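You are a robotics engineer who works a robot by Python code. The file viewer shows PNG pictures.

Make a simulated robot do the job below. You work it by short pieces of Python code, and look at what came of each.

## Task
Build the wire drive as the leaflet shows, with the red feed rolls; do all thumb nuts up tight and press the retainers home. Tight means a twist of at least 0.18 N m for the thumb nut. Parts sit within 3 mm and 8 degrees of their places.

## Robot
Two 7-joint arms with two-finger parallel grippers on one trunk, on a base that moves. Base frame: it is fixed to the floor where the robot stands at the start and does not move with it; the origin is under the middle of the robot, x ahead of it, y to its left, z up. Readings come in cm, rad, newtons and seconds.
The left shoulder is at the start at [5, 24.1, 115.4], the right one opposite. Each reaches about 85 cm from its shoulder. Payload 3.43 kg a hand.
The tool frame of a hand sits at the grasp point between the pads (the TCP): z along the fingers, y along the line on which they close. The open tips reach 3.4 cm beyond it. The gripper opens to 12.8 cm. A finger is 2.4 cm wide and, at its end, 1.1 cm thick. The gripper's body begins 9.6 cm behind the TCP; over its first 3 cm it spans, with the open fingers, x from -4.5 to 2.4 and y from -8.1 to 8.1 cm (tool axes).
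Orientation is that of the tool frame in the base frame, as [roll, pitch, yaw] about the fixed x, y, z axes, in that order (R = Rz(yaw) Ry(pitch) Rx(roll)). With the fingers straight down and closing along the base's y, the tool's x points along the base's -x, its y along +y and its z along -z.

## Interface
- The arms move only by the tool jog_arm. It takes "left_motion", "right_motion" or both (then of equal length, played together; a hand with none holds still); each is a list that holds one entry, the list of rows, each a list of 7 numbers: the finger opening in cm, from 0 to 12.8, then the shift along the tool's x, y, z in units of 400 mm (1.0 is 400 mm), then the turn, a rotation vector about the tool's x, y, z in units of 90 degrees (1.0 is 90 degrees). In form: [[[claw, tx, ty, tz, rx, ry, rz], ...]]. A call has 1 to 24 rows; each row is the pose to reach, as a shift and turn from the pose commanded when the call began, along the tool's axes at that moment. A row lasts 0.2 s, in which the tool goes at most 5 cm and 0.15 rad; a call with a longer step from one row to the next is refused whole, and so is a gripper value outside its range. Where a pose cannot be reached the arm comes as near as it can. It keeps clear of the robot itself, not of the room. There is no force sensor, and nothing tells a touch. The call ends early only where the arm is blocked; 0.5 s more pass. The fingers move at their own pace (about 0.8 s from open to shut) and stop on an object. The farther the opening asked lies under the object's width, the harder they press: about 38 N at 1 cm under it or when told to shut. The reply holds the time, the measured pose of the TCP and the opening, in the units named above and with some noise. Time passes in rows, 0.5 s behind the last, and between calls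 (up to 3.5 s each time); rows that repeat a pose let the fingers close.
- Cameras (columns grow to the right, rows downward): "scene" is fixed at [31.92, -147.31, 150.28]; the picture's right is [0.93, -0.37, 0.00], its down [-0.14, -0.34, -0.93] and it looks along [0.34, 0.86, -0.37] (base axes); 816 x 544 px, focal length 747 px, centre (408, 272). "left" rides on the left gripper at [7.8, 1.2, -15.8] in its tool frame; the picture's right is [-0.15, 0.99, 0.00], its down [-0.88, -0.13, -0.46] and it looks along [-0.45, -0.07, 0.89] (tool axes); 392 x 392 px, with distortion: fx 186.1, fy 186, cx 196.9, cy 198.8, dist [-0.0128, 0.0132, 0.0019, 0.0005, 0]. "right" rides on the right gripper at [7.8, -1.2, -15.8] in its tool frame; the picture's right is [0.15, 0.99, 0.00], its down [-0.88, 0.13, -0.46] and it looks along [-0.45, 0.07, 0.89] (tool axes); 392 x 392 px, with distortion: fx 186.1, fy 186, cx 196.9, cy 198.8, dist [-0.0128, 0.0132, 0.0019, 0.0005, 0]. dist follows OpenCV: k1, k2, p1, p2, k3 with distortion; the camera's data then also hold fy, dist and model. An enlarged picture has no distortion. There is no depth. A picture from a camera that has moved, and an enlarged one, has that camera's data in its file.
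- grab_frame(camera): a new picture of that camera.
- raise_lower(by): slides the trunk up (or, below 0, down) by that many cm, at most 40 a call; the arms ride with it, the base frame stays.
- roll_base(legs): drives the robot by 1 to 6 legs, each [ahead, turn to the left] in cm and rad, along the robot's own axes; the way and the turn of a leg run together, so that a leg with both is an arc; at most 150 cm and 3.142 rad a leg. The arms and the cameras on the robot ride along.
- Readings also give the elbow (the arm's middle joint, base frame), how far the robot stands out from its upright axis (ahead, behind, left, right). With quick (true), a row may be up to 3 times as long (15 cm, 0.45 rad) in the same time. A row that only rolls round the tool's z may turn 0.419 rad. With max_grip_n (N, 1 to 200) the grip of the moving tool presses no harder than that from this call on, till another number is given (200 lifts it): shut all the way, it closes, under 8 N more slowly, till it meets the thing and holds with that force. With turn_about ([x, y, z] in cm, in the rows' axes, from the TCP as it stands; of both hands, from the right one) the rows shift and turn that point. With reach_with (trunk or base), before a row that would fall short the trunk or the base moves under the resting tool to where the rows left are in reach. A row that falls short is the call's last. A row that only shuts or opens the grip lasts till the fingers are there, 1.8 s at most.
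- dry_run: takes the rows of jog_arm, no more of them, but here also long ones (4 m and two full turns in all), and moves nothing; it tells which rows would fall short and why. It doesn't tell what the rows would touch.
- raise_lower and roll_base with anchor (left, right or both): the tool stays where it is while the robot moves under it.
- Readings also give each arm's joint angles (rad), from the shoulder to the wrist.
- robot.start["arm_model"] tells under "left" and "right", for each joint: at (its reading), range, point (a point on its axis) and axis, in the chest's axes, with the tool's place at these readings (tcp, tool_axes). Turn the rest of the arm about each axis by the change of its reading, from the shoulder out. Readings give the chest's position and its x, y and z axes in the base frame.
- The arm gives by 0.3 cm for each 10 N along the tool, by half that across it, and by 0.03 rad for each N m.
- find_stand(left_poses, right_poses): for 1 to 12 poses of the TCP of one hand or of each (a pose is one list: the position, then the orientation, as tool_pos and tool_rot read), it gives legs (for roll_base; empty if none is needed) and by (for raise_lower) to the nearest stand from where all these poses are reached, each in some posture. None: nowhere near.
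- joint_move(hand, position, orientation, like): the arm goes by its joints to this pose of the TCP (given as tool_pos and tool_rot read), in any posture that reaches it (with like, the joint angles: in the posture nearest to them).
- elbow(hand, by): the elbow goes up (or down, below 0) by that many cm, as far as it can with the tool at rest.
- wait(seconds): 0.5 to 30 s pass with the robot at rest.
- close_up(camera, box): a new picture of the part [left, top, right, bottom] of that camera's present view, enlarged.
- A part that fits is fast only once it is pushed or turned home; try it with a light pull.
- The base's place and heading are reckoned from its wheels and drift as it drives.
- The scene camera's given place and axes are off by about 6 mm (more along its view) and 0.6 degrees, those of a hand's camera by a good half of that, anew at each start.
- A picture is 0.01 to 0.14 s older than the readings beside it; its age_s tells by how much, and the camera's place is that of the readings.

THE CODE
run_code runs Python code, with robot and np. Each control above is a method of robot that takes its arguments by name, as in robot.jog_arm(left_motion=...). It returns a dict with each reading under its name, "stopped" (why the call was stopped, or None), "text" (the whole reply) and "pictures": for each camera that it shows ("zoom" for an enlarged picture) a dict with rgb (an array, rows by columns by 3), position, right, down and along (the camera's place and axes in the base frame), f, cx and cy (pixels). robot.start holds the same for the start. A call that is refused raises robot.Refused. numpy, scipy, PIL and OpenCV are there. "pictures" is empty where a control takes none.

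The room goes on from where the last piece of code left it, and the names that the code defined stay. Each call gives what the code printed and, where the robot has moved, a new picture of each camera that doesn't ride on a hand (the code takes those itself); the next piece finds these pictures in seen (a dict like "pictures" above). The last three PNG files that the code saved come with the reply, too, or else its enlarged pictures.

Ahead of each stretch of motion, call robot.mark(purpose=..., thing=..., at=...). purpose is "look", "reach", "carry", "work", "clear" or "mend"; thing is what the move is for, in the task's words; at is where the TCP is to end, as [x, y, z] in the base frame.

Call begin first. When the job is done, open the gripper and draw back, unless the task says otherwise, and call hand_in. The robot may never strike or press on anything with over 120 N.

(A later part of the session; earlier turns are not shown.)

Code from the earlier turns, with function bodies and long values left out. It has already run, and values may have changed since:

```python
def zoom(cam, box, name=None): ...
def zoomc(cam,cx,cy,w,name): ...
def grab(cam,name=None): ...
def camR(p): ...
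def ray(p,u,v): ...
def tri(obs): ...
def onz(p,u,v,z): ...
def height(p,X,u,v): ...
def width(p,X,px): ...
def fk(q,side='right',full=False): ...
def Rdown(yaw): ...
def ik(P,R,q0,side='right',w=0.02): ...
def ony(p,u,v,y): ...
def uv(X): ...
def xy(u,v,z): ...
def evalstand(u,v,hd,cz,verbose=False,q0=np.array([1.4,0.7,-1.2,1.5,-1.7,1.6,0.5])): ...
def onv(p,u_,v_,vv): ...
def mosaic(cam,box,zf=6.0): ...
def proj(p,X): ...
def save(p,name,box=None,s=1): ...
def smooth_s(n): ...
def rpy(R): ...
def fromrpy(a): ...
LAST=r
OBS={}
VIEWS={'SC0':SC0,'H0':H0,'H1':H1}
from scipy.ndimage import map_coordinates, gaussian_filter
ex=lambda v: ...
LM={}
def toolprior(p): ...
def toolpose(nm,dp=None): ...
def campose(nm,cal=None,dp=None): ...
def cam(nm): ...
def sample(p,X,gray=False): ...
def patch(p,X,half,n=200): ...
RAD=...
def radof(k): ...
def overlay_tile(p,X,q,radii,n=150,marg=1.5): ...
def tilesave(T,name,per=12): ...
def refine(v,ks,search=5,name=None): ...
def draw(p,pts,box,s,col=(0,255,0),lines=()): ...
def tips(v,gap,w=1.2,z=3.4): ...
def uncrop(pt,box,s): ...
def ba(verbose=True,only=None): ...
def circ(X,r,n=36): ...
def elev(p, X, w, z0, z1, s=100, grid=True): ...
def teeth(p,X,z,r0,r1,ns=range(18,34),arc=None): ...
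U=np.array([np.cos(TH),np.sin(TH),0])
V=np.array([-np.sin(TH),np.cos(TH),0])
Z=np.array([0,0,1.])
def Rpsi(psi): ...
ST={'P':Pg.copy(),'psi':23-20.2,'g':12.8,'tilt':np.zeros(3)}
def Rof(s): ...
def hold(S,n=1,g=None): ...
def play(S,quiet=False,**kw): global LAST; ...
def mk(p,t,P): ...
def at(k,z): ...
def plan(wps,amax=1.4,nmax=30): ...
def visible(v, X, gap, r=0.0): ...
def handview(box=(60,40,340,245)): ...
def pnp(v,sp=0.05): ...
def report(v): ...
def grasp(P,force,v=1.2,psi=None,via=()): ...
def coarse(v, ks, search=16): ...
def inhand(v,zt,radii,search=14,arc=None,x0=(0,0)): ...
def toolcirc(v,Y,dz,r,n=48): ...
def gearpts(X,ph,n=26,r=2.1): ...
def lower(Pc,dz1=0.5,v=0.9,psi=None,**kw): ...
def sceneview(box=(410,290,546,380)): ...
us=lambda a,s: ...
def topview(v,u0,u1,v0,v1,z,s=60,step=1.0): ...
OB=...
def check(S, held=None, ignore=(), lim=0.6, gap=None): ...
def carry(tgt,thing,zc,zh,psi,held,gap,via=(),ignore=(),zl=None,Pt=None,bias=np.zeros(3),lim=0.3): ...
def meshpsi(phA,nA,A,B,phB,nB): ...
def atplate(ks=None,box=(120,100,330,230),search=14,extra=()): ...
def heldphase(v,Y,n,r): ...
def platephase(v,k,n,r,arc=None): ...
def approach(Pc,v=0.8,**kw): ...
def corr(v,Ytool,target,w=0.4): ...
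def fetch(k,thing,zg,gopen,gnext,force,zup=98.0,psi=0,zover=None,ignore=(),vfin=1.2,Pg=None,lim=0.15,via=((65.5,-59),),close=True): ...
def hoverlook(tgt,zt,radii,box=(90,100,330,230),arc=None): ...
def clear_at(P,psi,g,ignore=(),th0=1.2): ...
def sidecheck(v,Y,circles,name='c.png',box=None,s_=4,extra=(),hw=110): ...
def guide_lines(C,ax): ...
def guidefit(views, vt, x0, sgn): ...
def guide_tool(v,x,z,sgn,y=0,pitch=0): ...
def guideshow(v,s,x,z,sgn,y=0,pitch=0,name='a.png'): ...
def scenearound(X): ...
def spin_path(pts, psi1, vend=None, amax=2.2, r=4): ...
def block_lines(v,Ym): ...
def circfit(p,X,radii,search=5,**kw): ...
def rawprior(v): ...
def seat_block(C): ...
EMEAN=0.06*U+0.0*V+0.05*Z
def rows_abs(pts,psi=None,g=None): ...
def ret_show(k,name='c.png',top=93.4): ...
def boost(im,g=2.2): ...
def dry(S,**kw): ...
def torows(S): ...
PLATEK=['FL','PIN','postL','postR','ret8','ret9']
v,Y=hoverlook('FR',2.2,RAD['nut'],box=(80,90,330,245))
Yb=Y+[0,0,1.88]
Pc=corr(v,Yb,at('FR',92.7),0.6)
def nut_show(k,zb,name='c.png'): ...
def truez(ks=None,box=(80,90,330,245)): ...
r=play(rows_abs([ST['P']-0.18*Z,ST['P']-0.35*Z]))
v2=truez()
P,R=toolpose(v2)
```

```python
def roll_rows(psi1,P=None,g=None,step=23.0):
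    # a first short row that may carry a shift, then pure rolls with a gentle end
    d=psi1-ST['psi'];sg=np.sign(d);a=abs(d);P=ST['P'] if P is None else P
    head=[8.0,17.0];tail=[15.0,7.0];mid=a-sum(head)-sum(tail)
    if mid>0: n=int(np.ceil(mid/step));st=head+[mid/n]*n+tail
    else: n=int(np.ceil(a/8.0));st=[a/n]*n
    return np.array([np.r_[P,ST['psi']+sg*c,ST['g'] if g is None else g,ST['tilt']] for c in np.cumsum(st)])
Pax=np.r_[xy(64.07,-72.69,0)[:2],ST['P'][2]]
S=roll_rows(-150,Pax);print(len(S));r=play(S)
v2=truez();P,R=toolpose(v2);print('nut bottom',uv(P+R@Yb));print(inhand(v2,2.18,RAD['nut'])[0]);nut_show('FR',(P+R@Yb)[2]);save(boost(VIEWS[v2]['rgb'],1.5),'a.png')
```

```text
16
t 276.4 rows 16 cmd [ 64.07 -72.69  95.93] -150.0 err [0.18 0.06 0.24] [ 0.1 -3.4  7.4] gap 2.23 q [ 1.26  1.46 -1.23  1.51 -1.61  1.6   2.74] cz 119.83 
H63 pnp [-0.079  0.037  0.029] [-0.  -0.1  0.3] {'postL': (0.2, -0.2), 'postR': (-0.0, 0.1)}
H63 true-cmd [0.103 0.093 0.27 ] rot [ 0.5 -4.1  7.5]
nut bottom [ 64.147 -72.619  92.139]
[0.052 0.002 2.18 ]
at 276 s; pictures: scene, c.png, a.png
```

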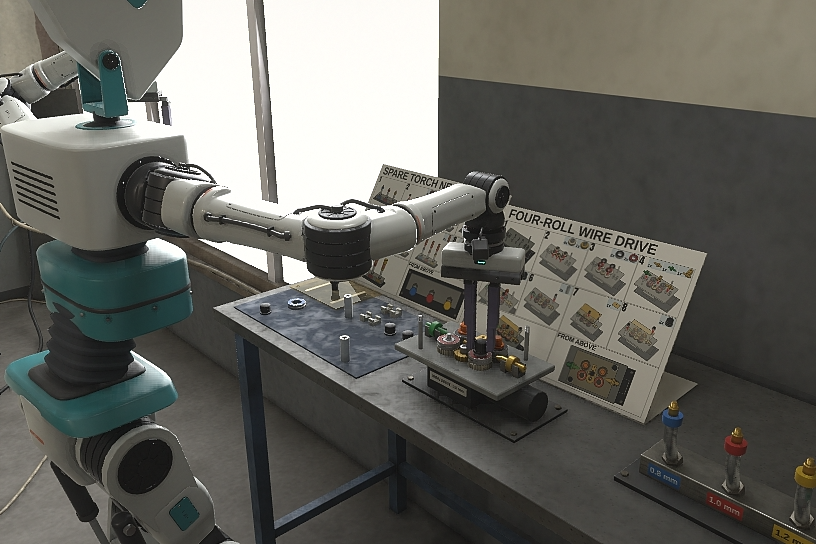

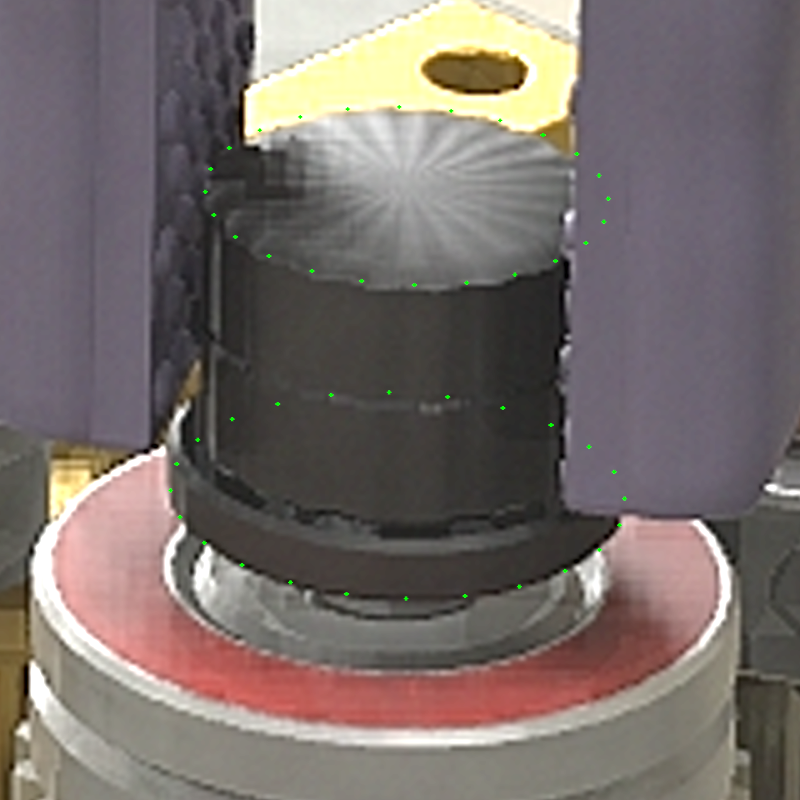

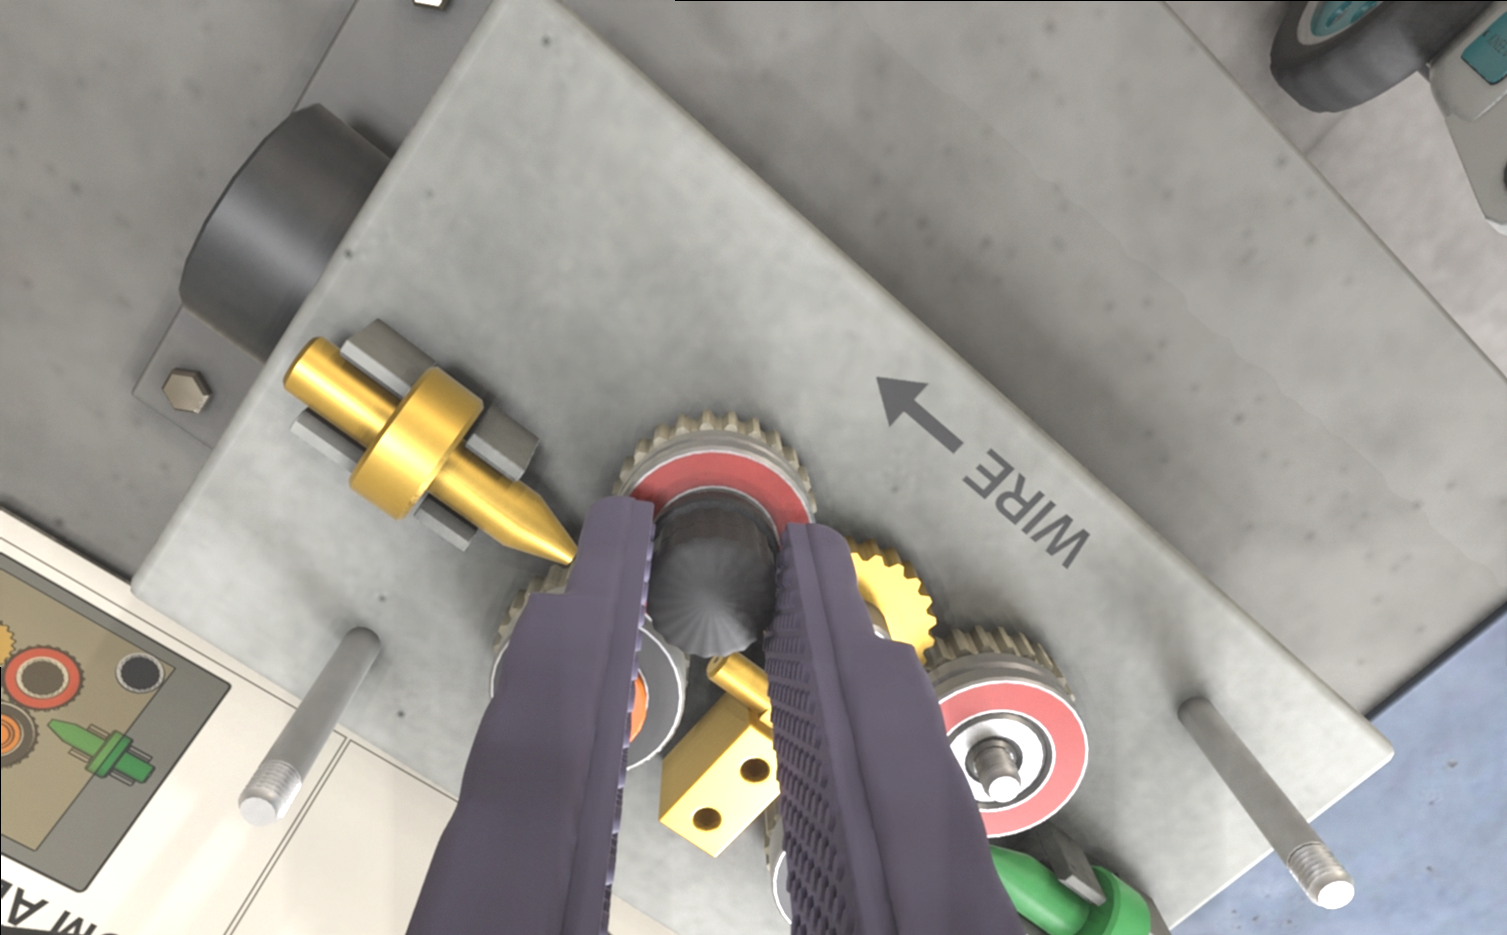

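```python
def nutz(k,z0,span=0.25):
    s=scenearound(at(k,z0+0.9));p=cam(s);g=p['rgb'].astype(np.float32).mean(2);gy=gaussian_filter(np.sqrt(g),0.9,order=(1,0))
    d=at(k,0)-p['position'];a0=np.arctan2(d[1],d[0]);best=[]
    def arc(z,r,c,w=35):
        a=c+np.radians(np.linspace(-w,w,40));q=proj(p,at(k,z)+r*np.c_[np.cos(a),np.sin(a),0*a]);return map_coordinates(gy,[q[:,1],q[:,0]],order=1)
    zs=np.arange(z0-span,z0+span,0.004)
    a=[-arc(z+1.88,1.13,a0+np.pi,30).mean() for z in zs];b=[np.abs(arc(z+1.88,1.13,a0,30)).mean() for z in zs];c=[arc(z,1.26,a0+np.pi).mean() for z in zs]
    o=np.array([zs[np.argmax(x)] for x in (a,b,c)]);print('  nut bottom by rim front, rim back, flange',o.round(3));return o,s
def stroke(Pax,zb,psi0,psi1,force,gopen=2.85,pre=0.12,step=23.0):
    Pn_=np.r_[Pax[:2],zb+4.08]
    S0_=rows_abs([Pn_]);S1=S0_.copy();S1[:,4]=gopen
    S2=roll_rows(psi0,Pn_,gopen);S=hold(np.vstack([S0_,S1,S2]),1,g=0)
    r=play(S,max_grip_n=force);assert 2.0<r['right_finger_gap']<2.4
    return play(roll_rows(psi1,Pn_-pre*Z,0,step))
o,s=nutz('FR',92.13);zb=np.median(o);hist=[zb]
for i in range(3):
    r=stroke(Pax,zb,165,-150,20);o,s=nutz('FR',zb-0.1);zb=np.median(o);hist.append(zb)
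    if hist[-2]-hist[-1]<0.07: break
print(np.round(hist,3));nut_show('FR',zb);
```

```text
nut bottom by rim front, rim back, flange [92.104 92.128 92.104]
t 281.5 rows 19 cmd [ 64.07 -72.69  96.18] 165.0 err [ 0.09 -0.03  0.17] [-0.6  0.2 -1.2] gap 2.23 q [ 1.18  1.45 -1.14  1.51 -1.62  1.61 -2.75] cz 120.1 
t 285.1 rows 16 cmd [ 64.07 -72.69  96.06] -150.0 err [ 0.13 -0.02  0.13] [-0.1  1.1  1.4] gap 2.23 q [ 1.09  1.44 -1.04  1.51 -1.63  1.61  2.74] cz 120.29 
  nut bottom by rim front, rim back, flange [92.002 92.022 91.99 ]
t 290.3 rows 19 cmd [ 64.07 -72.69  96.08] 165.0 err [ 0.15 -0.02  0.06] [ 3.2 -1.9  1.8] gap 2.21 q [ 1.06  1.44 -1.02  1.51 -1.63  1.61 -2.76] cz 120.35 
t 293.9 rows 16 cmd [ 64.07 -72.69  95.96] -150.0 err [ 0.04 -0.06  0.03] [5.  0.6 2.4] gap 2.16 q [ 0.97  1.44 -0.92  1.51 -1.65  1.62  2.74] cz 120.4 
  nut bottom by rim front, rim back, flange [91.888 91.912 91.884]
t 299.4 rows 19 cmd [ 64.07 -72.69  95.97] 165.0 err [ 0.06 -0.07 -0.02] [ 0.4 -0.1 -2.2] gap 2.17 q [ 1.01  1.44 -0.96  1.51 -1.64  1.61 -2.75] cz 120.41 
t 303.0 rows 16 cmd [ 64.07 -72.69  95.85] -150.0 err [0.08 0.02 0.07] [1.7 2.2 1.4] gap 2.17 q [ 0.93  1.43 -0.89  1.51 -1.66  1.62  2.74] cz 120.61 
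  nut bottom by rim front, rim back, flange [91.786 91.806 91.778]
[92.104 92.002 91.888 91.786]
at 303 s; pictures: scene, c.png
```

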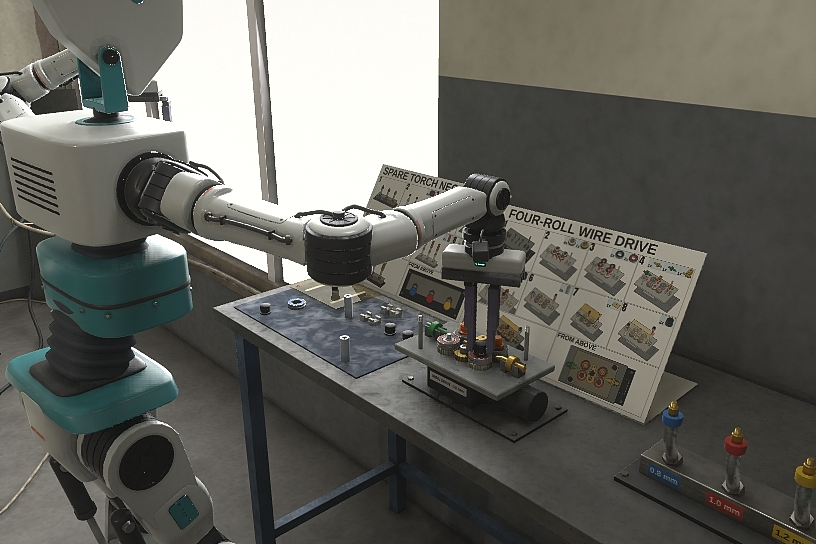

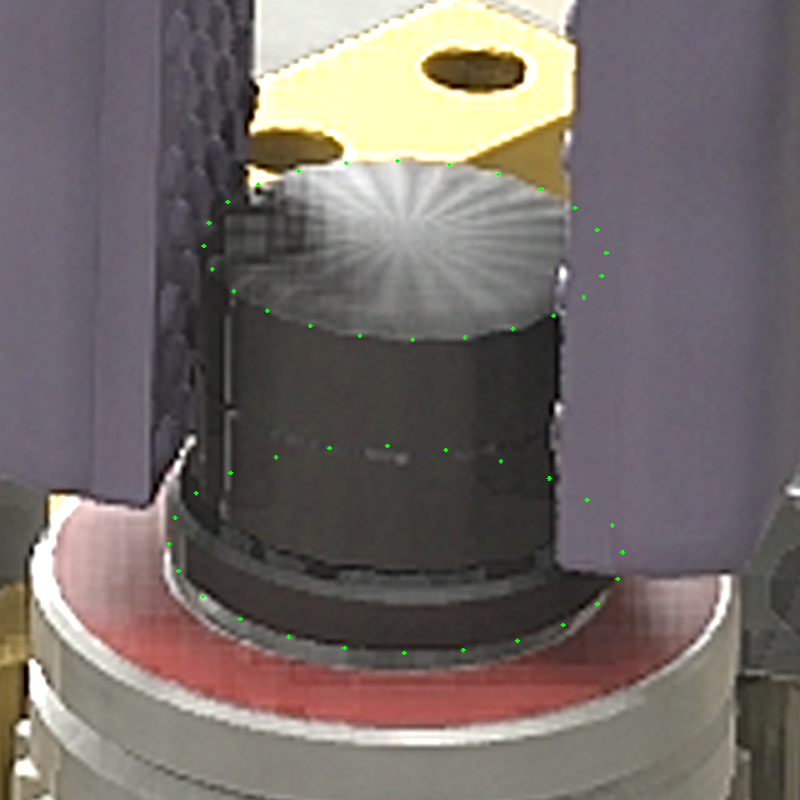

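```python
r=stroke(Pax,zb,165,-150,20);o,s=nutz('FR',zb-0.08);zb=np.median(o);hist.append(zb);print(np.round(hist,3));nut_show('FR',zb);print(r['text'])
```

```text
t 308.2 rows 19 cmd [ 64.07 -72.69  95.87] 165.0 err [0.03 0.1  0.14] [ 0.6 -0.2  1.8] gap 2.2 q [ 0.96  1.44 -0.92  1.51 -1.65  1.62 -2.76] cz 120.61 
t 311.9 rows 16 cmd [ 64.07 -72.69  95.75] -150.0 err [0.03 0.02 0.05] [ 0.5 -2.   3.4] gap 2.18 q [ 0.92  1.44 -0.87  1.52 -1.66  1.62  2.74] cz 120.65 
  nut bottom by rim front, rim back, flange [91.72  91.744 91.7  ]
[92.104 92.002 91.888 91.786 91.72 ]
t: 311.9
left_tool_pos: [37.62, 34.32, 116.88]
left_tool_rot: [-3.141, 0.0, -1.849]
left_finger_gap: 12.82
left_joint angles: [2.716, 1.372, -2.107, 2.047, -1.1, 1.997, -1.562]
left_elbow: [11.64, 40.3, 127.34]
right_tool_pos: [85.25, -46.07, 95.8]
right_tool_rot: [-3.141, 0.002, -2.262]
right_finger_gap: 2.18
right_joint angles: [0.92, 1.438, -0.871, 1.515, -1.655, 1.618, 2.737]
right_elbow: [57.78, -57.91, 118.38]
right joints allow a turn about the tool's z of: [0.175, -5.585]
trunk travel left (down, up): [-37.5, 2.6]
robot x, y, heading: [25.39, -12.51, 0.43]
stands out: [45.3, 28.0, 60.7, 62.1]
chest position: [25.47, -12.77, 120.65]
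chest axes: [[0.9086, 0.4178, 0.0001], [-0.4178, 0.9086, 0.0001], [0.0, -0.0001, 1.0]]
at 312 s; pictures: scene, c.png
```

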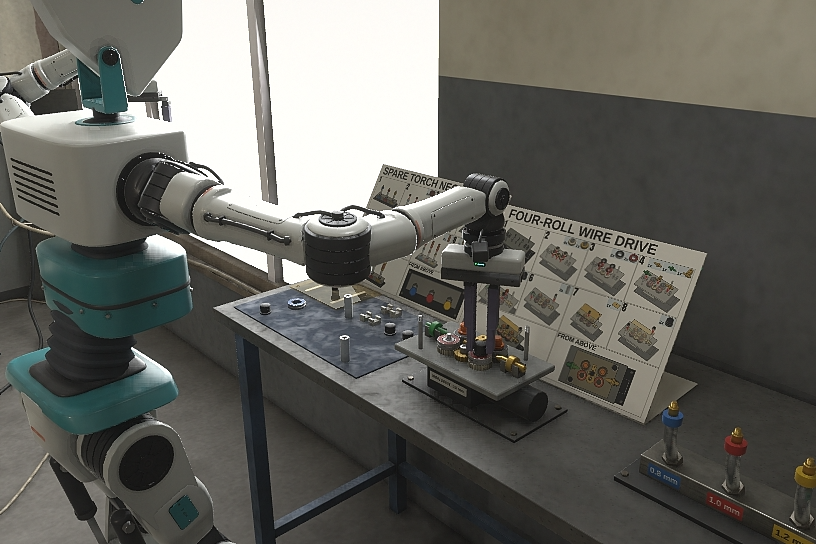

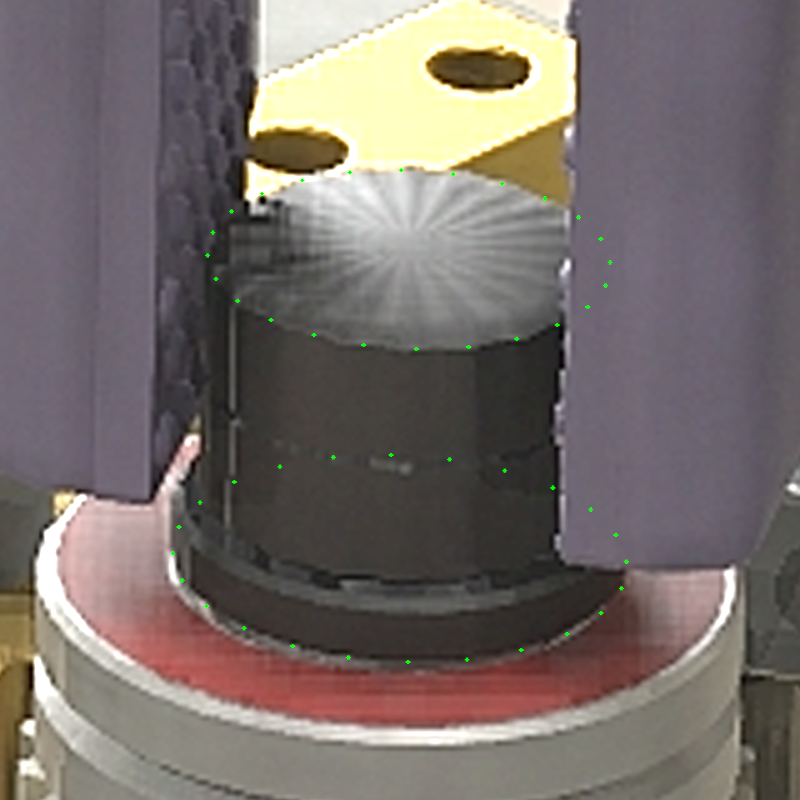

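```python
def knurl(s,k,zb):
    p=cam(s);ang=np.linspace(0,2*np.pi,720,endpoint=False);rs=np.linspace(0.45,0.95,8)
    G=at(k,zb+1.88)+rs[:,None,None]*np.stack([np.cos(ang),np.sin(ang),0*ang],1)[None];G[...,2]+=0.06*(1-rs[:,None]/1.13)
    I=np.log(sample(p,G).astype(float).mean(axis=(0,2))+5);I-=gaussian_filter(I,14,mode='wrap')
    d=at(k,0)-p['position'];a0=np.arctan2(d[1],d[0]);w=np.cos(ang-a0)**4
    c={n:(w*I*np.exp(1j*n*ang)).mean() for n in range(16,26)};n=max(c,key=lambda n:abs(c[n]));return n,round(np.degrees(np.angle(c[n]))/n%(360/n),1),round(abs(c[n]),4)
k0=knurl(s,'FR',zb);im0=nut_show('FR',zb,None)
r=stroke(Pax,zb,-70,-150,30,pre=0.03,step=10);o,s=nutz('FR',zb);print(k0,knurl(s,'FR',zb));save(np.hstack([im0,nut_show('FR',zb,None)]),'c.png')
```

```text
t 315.8 rows 9 cmd [ 64.07 -72.69  95.8 ] -70.0 err [ 0.   -0.03  0.17] [ 3.4 -0.5  1.2] gap 2.14 q [ 0.91  1.43 -0.85  1.51 -1.66  1.62  1.34] cz 120.65 
t 317.8 rows 8 cmd [ 64.07 -72.69  95.77] -150.0 err [ 0.02 -0.   -0.05] [-2.6 -2.7  6.4] gap 2.15 q [ 0.87  1.44 -0.82  1.52 -1.66  1.62  2.74] cz 120.65 
  nut bottom by rim front, rim back, flange [91.722 91.746 91.706]
(25, np.float64(8.6), np.float64(0.0068)) (25, np.float64(8.5), np.float64(0.0068))
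at 318 s; pictures: scene, c.png
```

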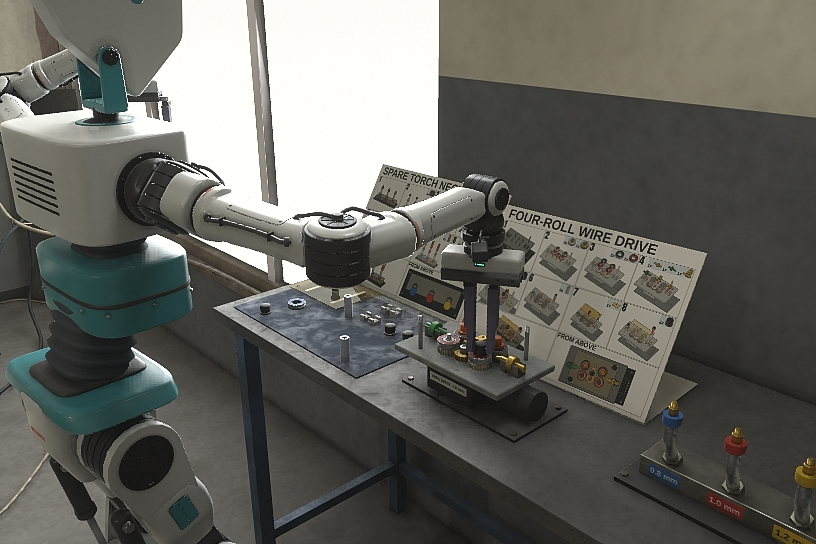

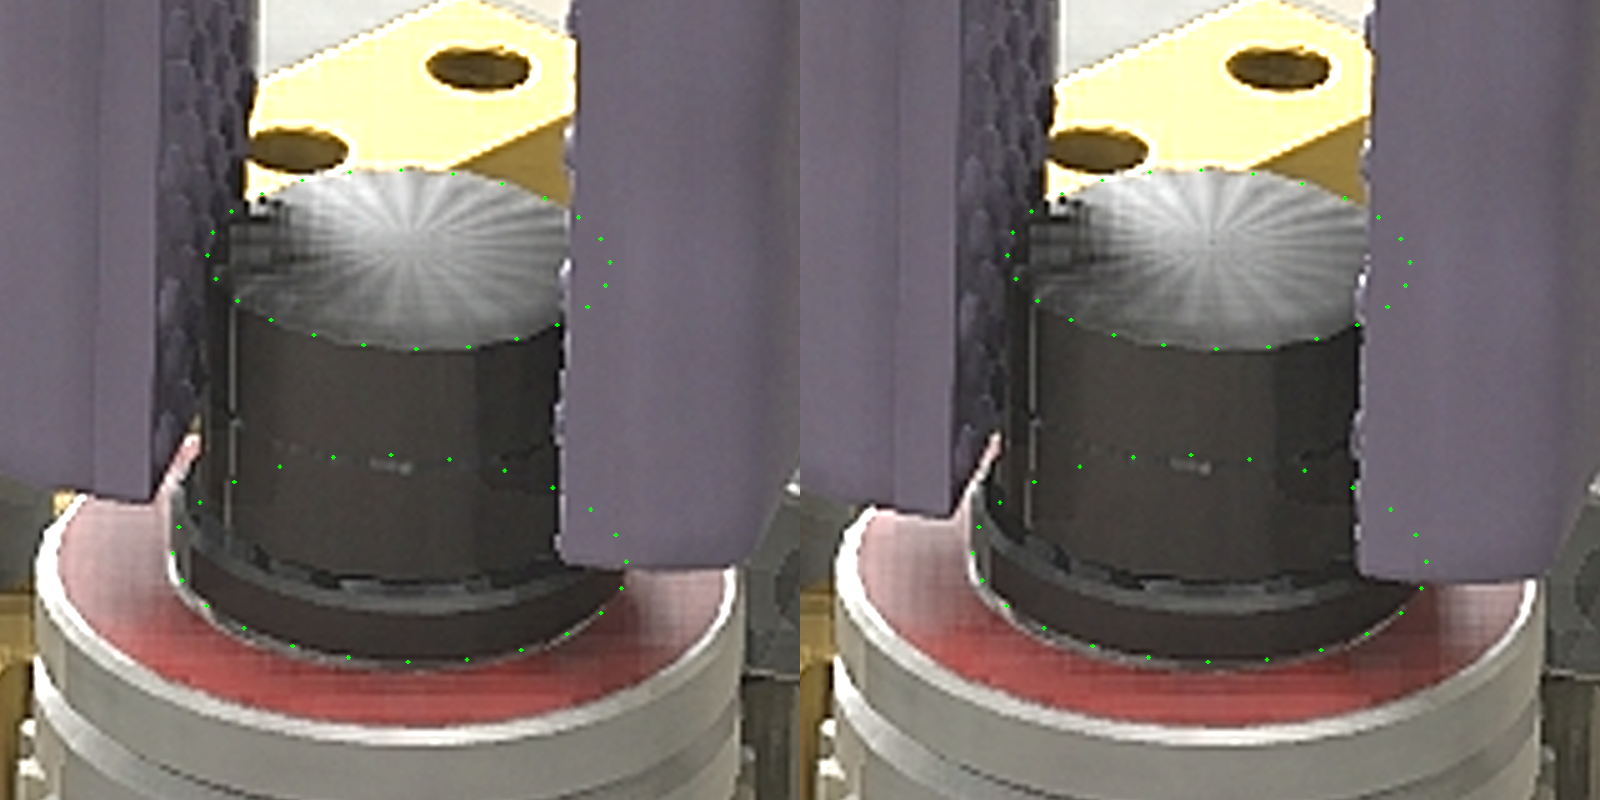

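```python
OB['FR']=(LM['FR'],1.15,93.62)
r=fetch('nut2','thumb nut',86.42,2.85,3.2,30,psi=-35,ignore=('FR',),via=((66,-60),),zup=98.3,zover=94.5,lim=0.03,Pg=at('nut2',86.42)-0.06*U)
assert 2.0<r['right_finger_gap']<2.35
Pt=at('FL',97.05)-EMEAN;mk('carry','thumb nut',Pt)
S=plan([dict(P=ST['P']+1.2*Z,v=1.5,r=0),dict(P=ST['P']+9*Z,psi=-5,r=4),dict(P=xy(66.3,-58,98.8),psi=55,r=3),dict(P=np.r_[Pt[:2],98.8],psi=88,r=1.2),dict(P=Pt,psi=95,v=2)]);print(len(S))
assert check(S,(1.3,4.1),('FL',),gap=2.2)>0.3
r=play(S)
PLATEK=['PIN','postL','postR','ret8','ret9']
v,Y=hoverlook('FL',2.18,RAD['nut'],box=(90,90,330,245))
s=sidecheck(v,Y,[(0,1.13),(1.55,1.28),(1.88,1.28)],s_=5,hw=90)
```

```text
clearance {} plate 3.25
t 324.0 rows 24 cmd [ 70.79 -46.6   86.42] -35.0 err [ 0.01 -0.1   0.22] [ 1.9 -0.1  1.3] gap 2.15 q [ 1.    0.85 -1.08  1.59 -1.93  1.61  1.33] cz 120.45 
22
  clearance {} plate 3.7
t 328.9 rows 22 cmd [ 64.08 -65.02  97.  ] 95.0 err [-0.02  0.01  0.13] [-1.   0.5 -1.6] gap 2.14 q [ 1.08  1.4  -1.01  1.72 -1.64  1.66 -1.28] cz 120.45 
(np.float64(5.1993011758203185), 1, 2) ['PIN', 'postL']
H75 pnp [-0.026  0.036 -0.013] [ 0.   0.  -0.1] {'PIN': (-0.1, -0.1), 'postL': (0.0, -0.1)}
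H75 true-cmd [-0.038  0.041  0.052] rot [-1.3  0.8 -3.1]
in hand [ 0.209 -0.012  2.18 ] [1.122]
at 329 s; pictures: scene, b.png, a.png, c.png
```

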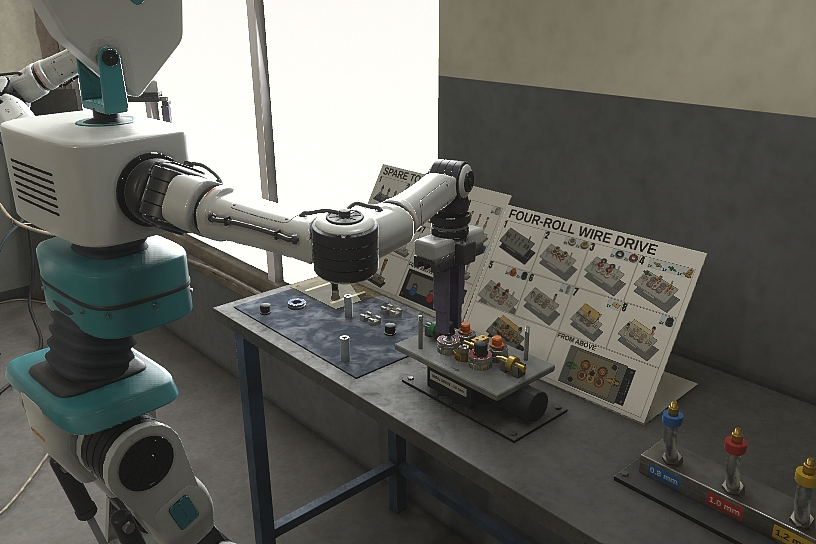

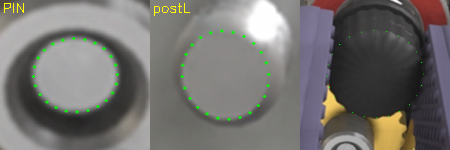

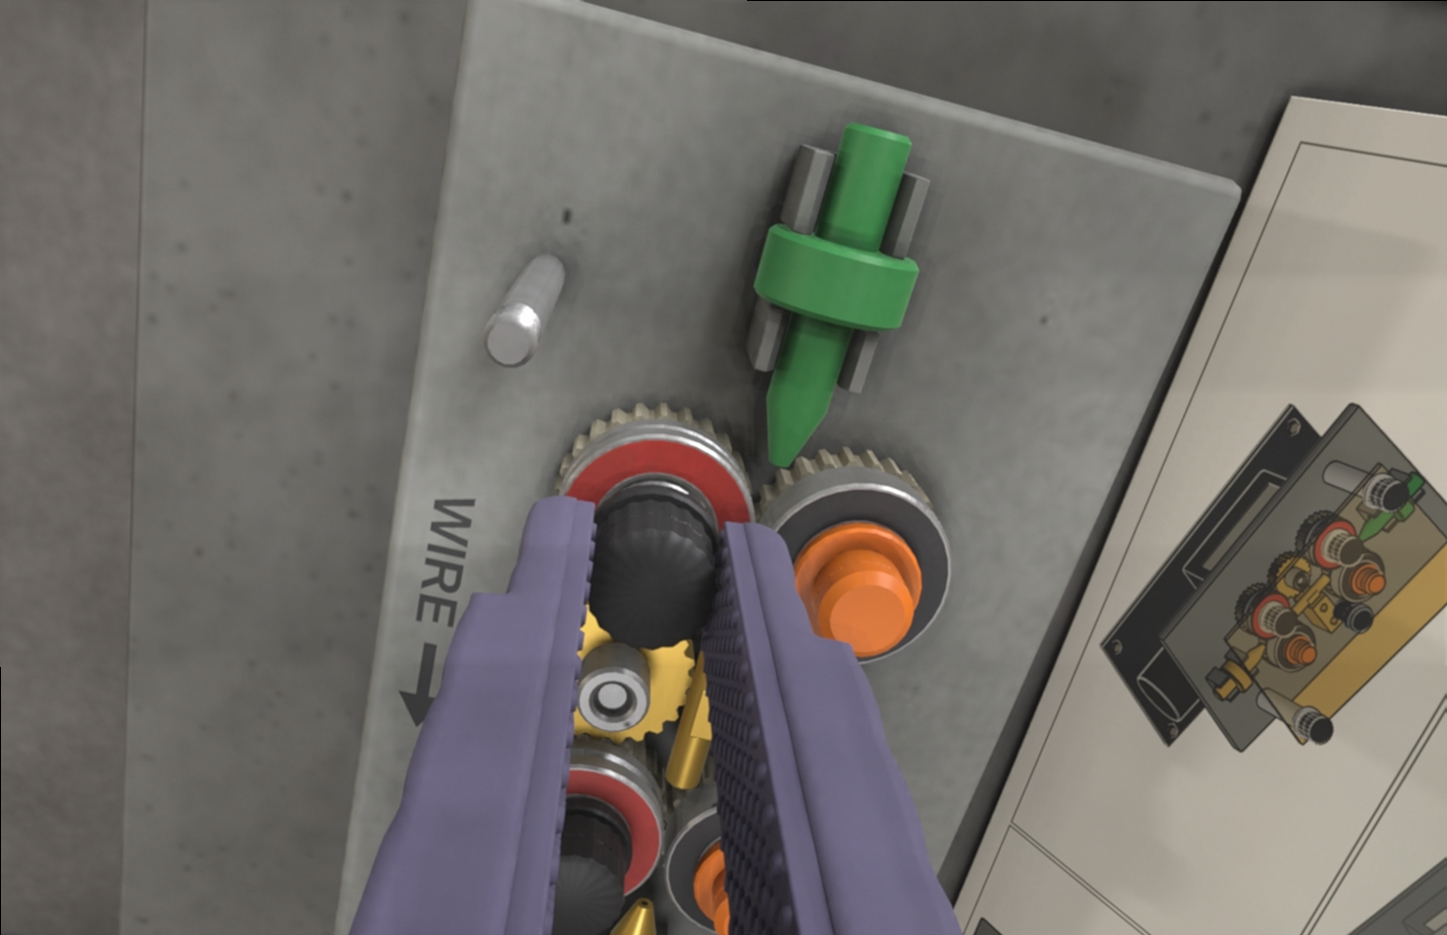

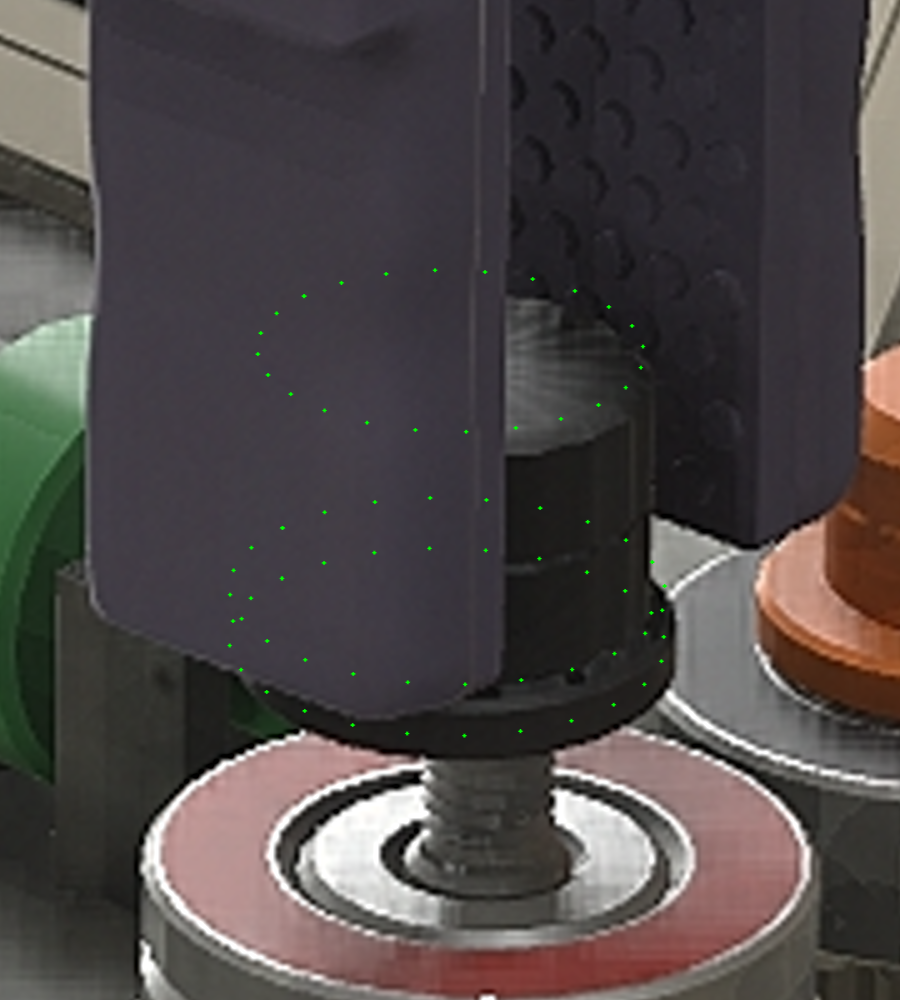

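```python
EMEAN=0.04*U+0.02*V+0.05*Z
Y=inhand(v,2.31,RAD['nut'])[0];print(Y);Yb=Y+[0,0,1.88];Pc=corr(v,Yb,at('FL',92.7),0.5);print(uv(Pc));mk('work','thumb nut',Pc-1.0*Z)
r=play(rows_abs([np.r_[Pc[:2],z] for z in Pc[2]+np.array([0.16,0.1,-0.08,-0.3,-0.5,-0.7])]))
print('nut bottom about',r['right_tool_pos'][2]-Yb[2]);assert r['right_tool_pos'][2]-Yb[2]<92.42
def turn_about(psi1,c):
    global LAST
    S=roll_rows(psi1);rows=torows(S);R0=Rpsi(ST['psi']);c=np.array([c[0],c[1],0.])
    Pax_=ST['P']+R0@c
    try:
        r=robot.jog_arm(right_motion=[rows],turn_about=[float(a) for a in c]);LAST=r
        ST.update(P=Pax_-Rpsi(psi1)@c,psi=float(psi1));print('t',r['t'],'err',uv(np.array(r['right_tool_pos'])-ST['P']).round(2),r['stopped'],r['right_finger_gap'],r['right_joint angles'])
        assert not r['stopped']
    except robot.Refused as e:
        print('refused',e);S=roll_rows(psi1,step=18)
        for s_ in S: s_[:3]=Pax_-Rpsi(s_[3])@c
        r=play(S,quick=True)
    return Pax_
Pax=turn_about(-138,Y);print(uv(Pax))
o,s=nutz('FL',92.14);zb=np.median(o);hist=[zb];nut_show('FL',zb);
```

```text
[ 0.152 -0.003  2.31 ]
[ 64.153 -65.193  96.839]
t 330.3 rows 6 cmd [ 64.15 -65.19  96.14] 95.0 err [0.03 0.01 0.19] [-1.2  2.5 -1.6] gap 2.14 q [ 1.07  1.39 -1.02  1.7  -1.65  1.65 -1.29] cz 120.51 
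nut bottom about 92.14
t 333.3 err [-0.03 -0.1   0.16] None 2.14 [1.019, 1.384, -0.962, 1.709, -1.658, 1.648, 2.779]
[ 64.137 -65.041  96.139]
  nut bottom by rim front, rim back, flange [92.13  92.162 92.118]
at 333 s; pictures: scene, c.png
```

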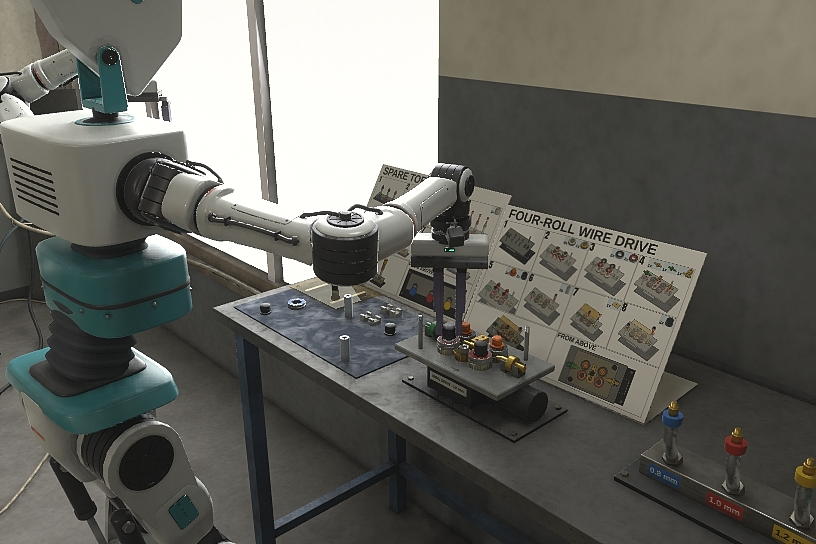

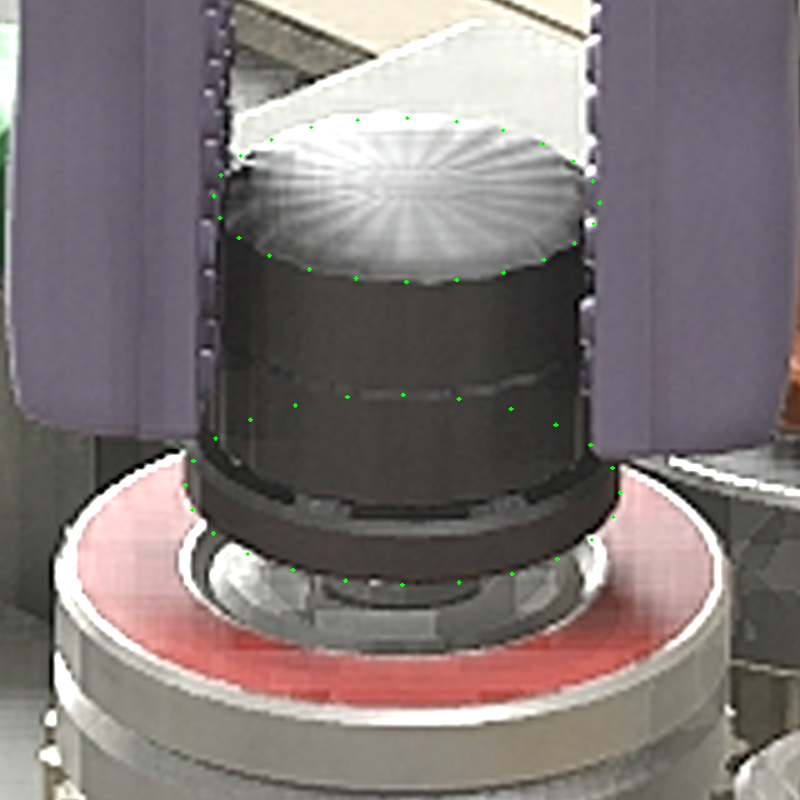

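```python
def rundown(k,Pax,zb,psi0,psi1,n=4,force=30):
    hist=[zb];full=(psi0-psi1)/360*0.1225
    for i in range(n):
        r=stroke(Pax,zb,psi0,psi1,force);o,s=nutz(k,zb-0.09,0.15);zb=np.median(o);hist.append(zb)
        if hist[-2]-hist[-1]<full-0.018: break
    print(np.round(hist,3),'full stroke',round(full,3));return zb,s
Pax=Pax-0.02*U
zb,s=rundown('FL',Pax,zb,180,-138);nut_show('FL',zb);
```

```text
t 338.3 rows 19 cmd [ 64.12 -65.04  96.21] 180.0 err [ 0.03 -0.03  0.06] [2.6 1.  0. ] gap 2.16 q [ 1.09  1.4  -1.05  1.71 -1.64  1.63 -2.77] cz 120.61 
t 341.9 rows 16 cmd [ 64.12 -65.04  96.09] -138.0 err [0.01 0.02 0.03] [-1.9 -1.7 -1. ] gap 2.16 q [ 1.06  1.39 -1.02  1.72 -1.65  1.63  2.78] cz 120.64 
  nut bottom by rim front, rim back, flange [92.022 92.05  92.002]
t 346.9 rows 19 cmd [ 64.12 -65.04  96.1 ] 180.0 err [ 0.11 -0.08  0.11] [ 4.6 -1.   1. ] gap 2.2 q [ 1.04  1.39 -1.    1.71 -1.65  1.64 -2.78] cz 120.68 
t 350.5 rows 16 cmd [ 64.12 -65.04  95.98] -138.0 err [ 0.03 -0.04  0.26] [ 1.1 -0.3  2. ] gap 2.2 q [ 1.    1.38 -0.95  1.71 -1.66  1.64  2.77] cz 120.81 
  nut bottom by rim front, rim back, flange [91.906 91.942 91.902]
t 355.5 rows 19 cmd [ 64.12 -65.04  95.99] 180.0 err [ 0.02 -0.08  0.21] [ 1.6 -3.   5. ] gap 2.2 q [ 1.11  1.4  -1.08  1.71 -1.64  1.62 -2.78] cz 120.57 
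t 359.1 rows 16 cmd [ 64.12 -65.04  95.87] -138.0 err [0.09 0.01 0.06] [ 3.9 -1.9 -3. ] gap 2.2 q [ 1.02  1.39 -0.97  1.71 -1.66  1.63  2.78] cz 120.68 
  nut bottom by rim front, rim back, flange [91.798 91.83  91.79 ]
t 364.2 rows 19 cmd [ 64.12 -65.04  95.88] 180.0 err [ 0.11 -0.03  0.04] [ 5.6  1.  -1. ] gap 2.18 q [ 1.11  1.4  -1.08  1.71 -1.64  1.62 -2.78] cz 120.38 
t 367.8 rows 16 cmd [ 64.12 -65.04  95.76] -138.0 err [0.01 0.01 0.13] [-2.5  1.8 13. ] gap 2.19 q [ 1.    1.39 -0.96  1.71 -1.66  1.64  2.77] cz 120.64 
  nut bottom by rim front, rim back, flange [91.71  91.742 91.69 ]
[92.13  92.022 91.906 91.798 91.71 ] full stroke 0.108
at 368 s; pictures: scene, c.png
```

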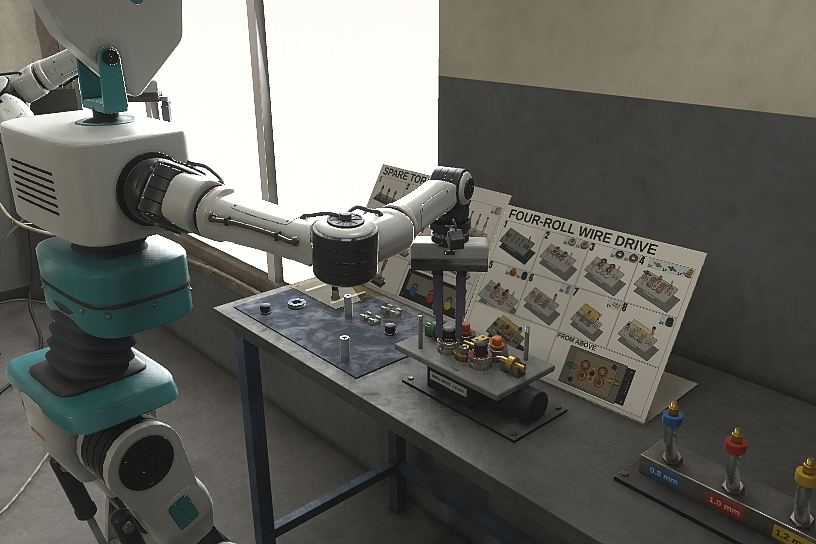

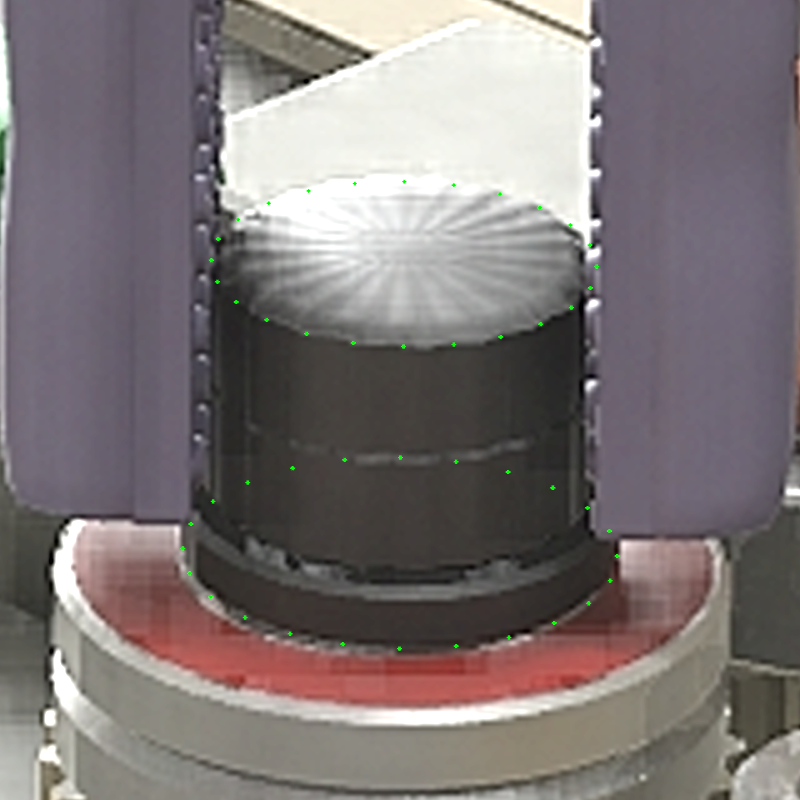

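```python
OB['FL']=(LM['FL'],1.15,93.62);ZP=89.44
r=fetch('sp1','spacer',89.1,2.85,2.9,18,psi=-50,ignore=('FL',),via=((65.3,-57),),zup=98.3,zover=95.5,lim=0.03,Pg=at('sp1',89.1)-0.07*U)
assert 1.55<r['right_finger_gap']<1.95
Pt=at('postL',103.05)-EMEAN;mk('carry','spacer',Pt)
S=plan([dict(P=ST['P']+1.2*Z,v=1.5,r=0),dict(P=np.r_[ST['P'][:2],102.0],psi=-35,r=5),dict(P=np.r_[Pt[:2],105.0],psi=-10,r=1.5),dict(P=Pt,v=1.5)]);print(len(S))
assert check(S,(0.9,6.75),(),gap=1.8)>0.25
r=play(S)
LM['nut8']=at('FL',93.6);LM['nut9']=at('FR',93.6)
PLATEK=['PIN','postL','postR','ret8','ret9']
RAD['sp']=(0.86,0.475)
v,Y=hoverlook('postL',1.82,RAD['sp'],box=(150,70,392,230))
def spacer_show(v,Y,tgt,tilt=(0,0),h=4.95):
    P,R=toolpose(v);Yb=Y+[tilt[0],tilt[1],h];s=scenearound(P+R@(Y+[0,0,3.8]));pts=list(toolcirc(v,Y,0,.86,24))+list(toolcirc(v,Yb,-.04,.9,24))
    p=cam(s);q=proj(p,P+R@Yb);a=draw(p,pts+list(circ(at(tgt,95.0),.4,8)),[q[0]-70,q[1]-180,q[0]+70,q[1]+70],4)
    p=cam(v);q=proj(p,P+R@Y);b=draw(p,pts,[q[0]-90,q[1]-170,q[0]+90,q[1]+80],4);h_=min(a.shape[0],b.shape[0]);save(np.hstack([a[:h_],b[:h_]]),'c.png');return Yb
Yb=spacer_show(v,Y,'postL')
```

```text
clearance {'postL': 0.48} plate 3.24
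t 374.2 rows 20 cmd [ 56.22 -44.63  89.1 ] -50.0 err [0.04 0.05 0.06] [-4.   0.1 -0.9] gap 1.71 q [ 0.96  1.13 -1.16  2.22 -1.87  1.6   1.98] cz 120.44 
11
  clearance {'postL': 0.38} plate 6.83
t 376.9 rows 11 cmd [ 60.93 -61.05 103.  ] -10.0 err [ 0.07 -0.05 -0.02] [0.9 2.9 3. ] gap 1.69 q [ 1.17  1.42 -0.94  1.89 -1.55  1.82  0.71] cz 120.56 
(np.float64(5.0917853764022185), 3, 1) ['PIN', 'ret8', 'ret9']
H84 pnp [0.015 0.059 0.007] [ 0.1 -0.1  0.1] {'PIN': (-0.1, -0.0), 'ret8': (-0.4, -0.1), 'ret9': (0.2, 0.1)}
H84 true-cmd [ 0.051  0.036 -0.003] rot [0.7 1.8 1.9]
in hand [0.013 0.005 1.82 ] [0.836 0.494]
at 377 s; pictures: scene, b.png, a.png, c.png
```

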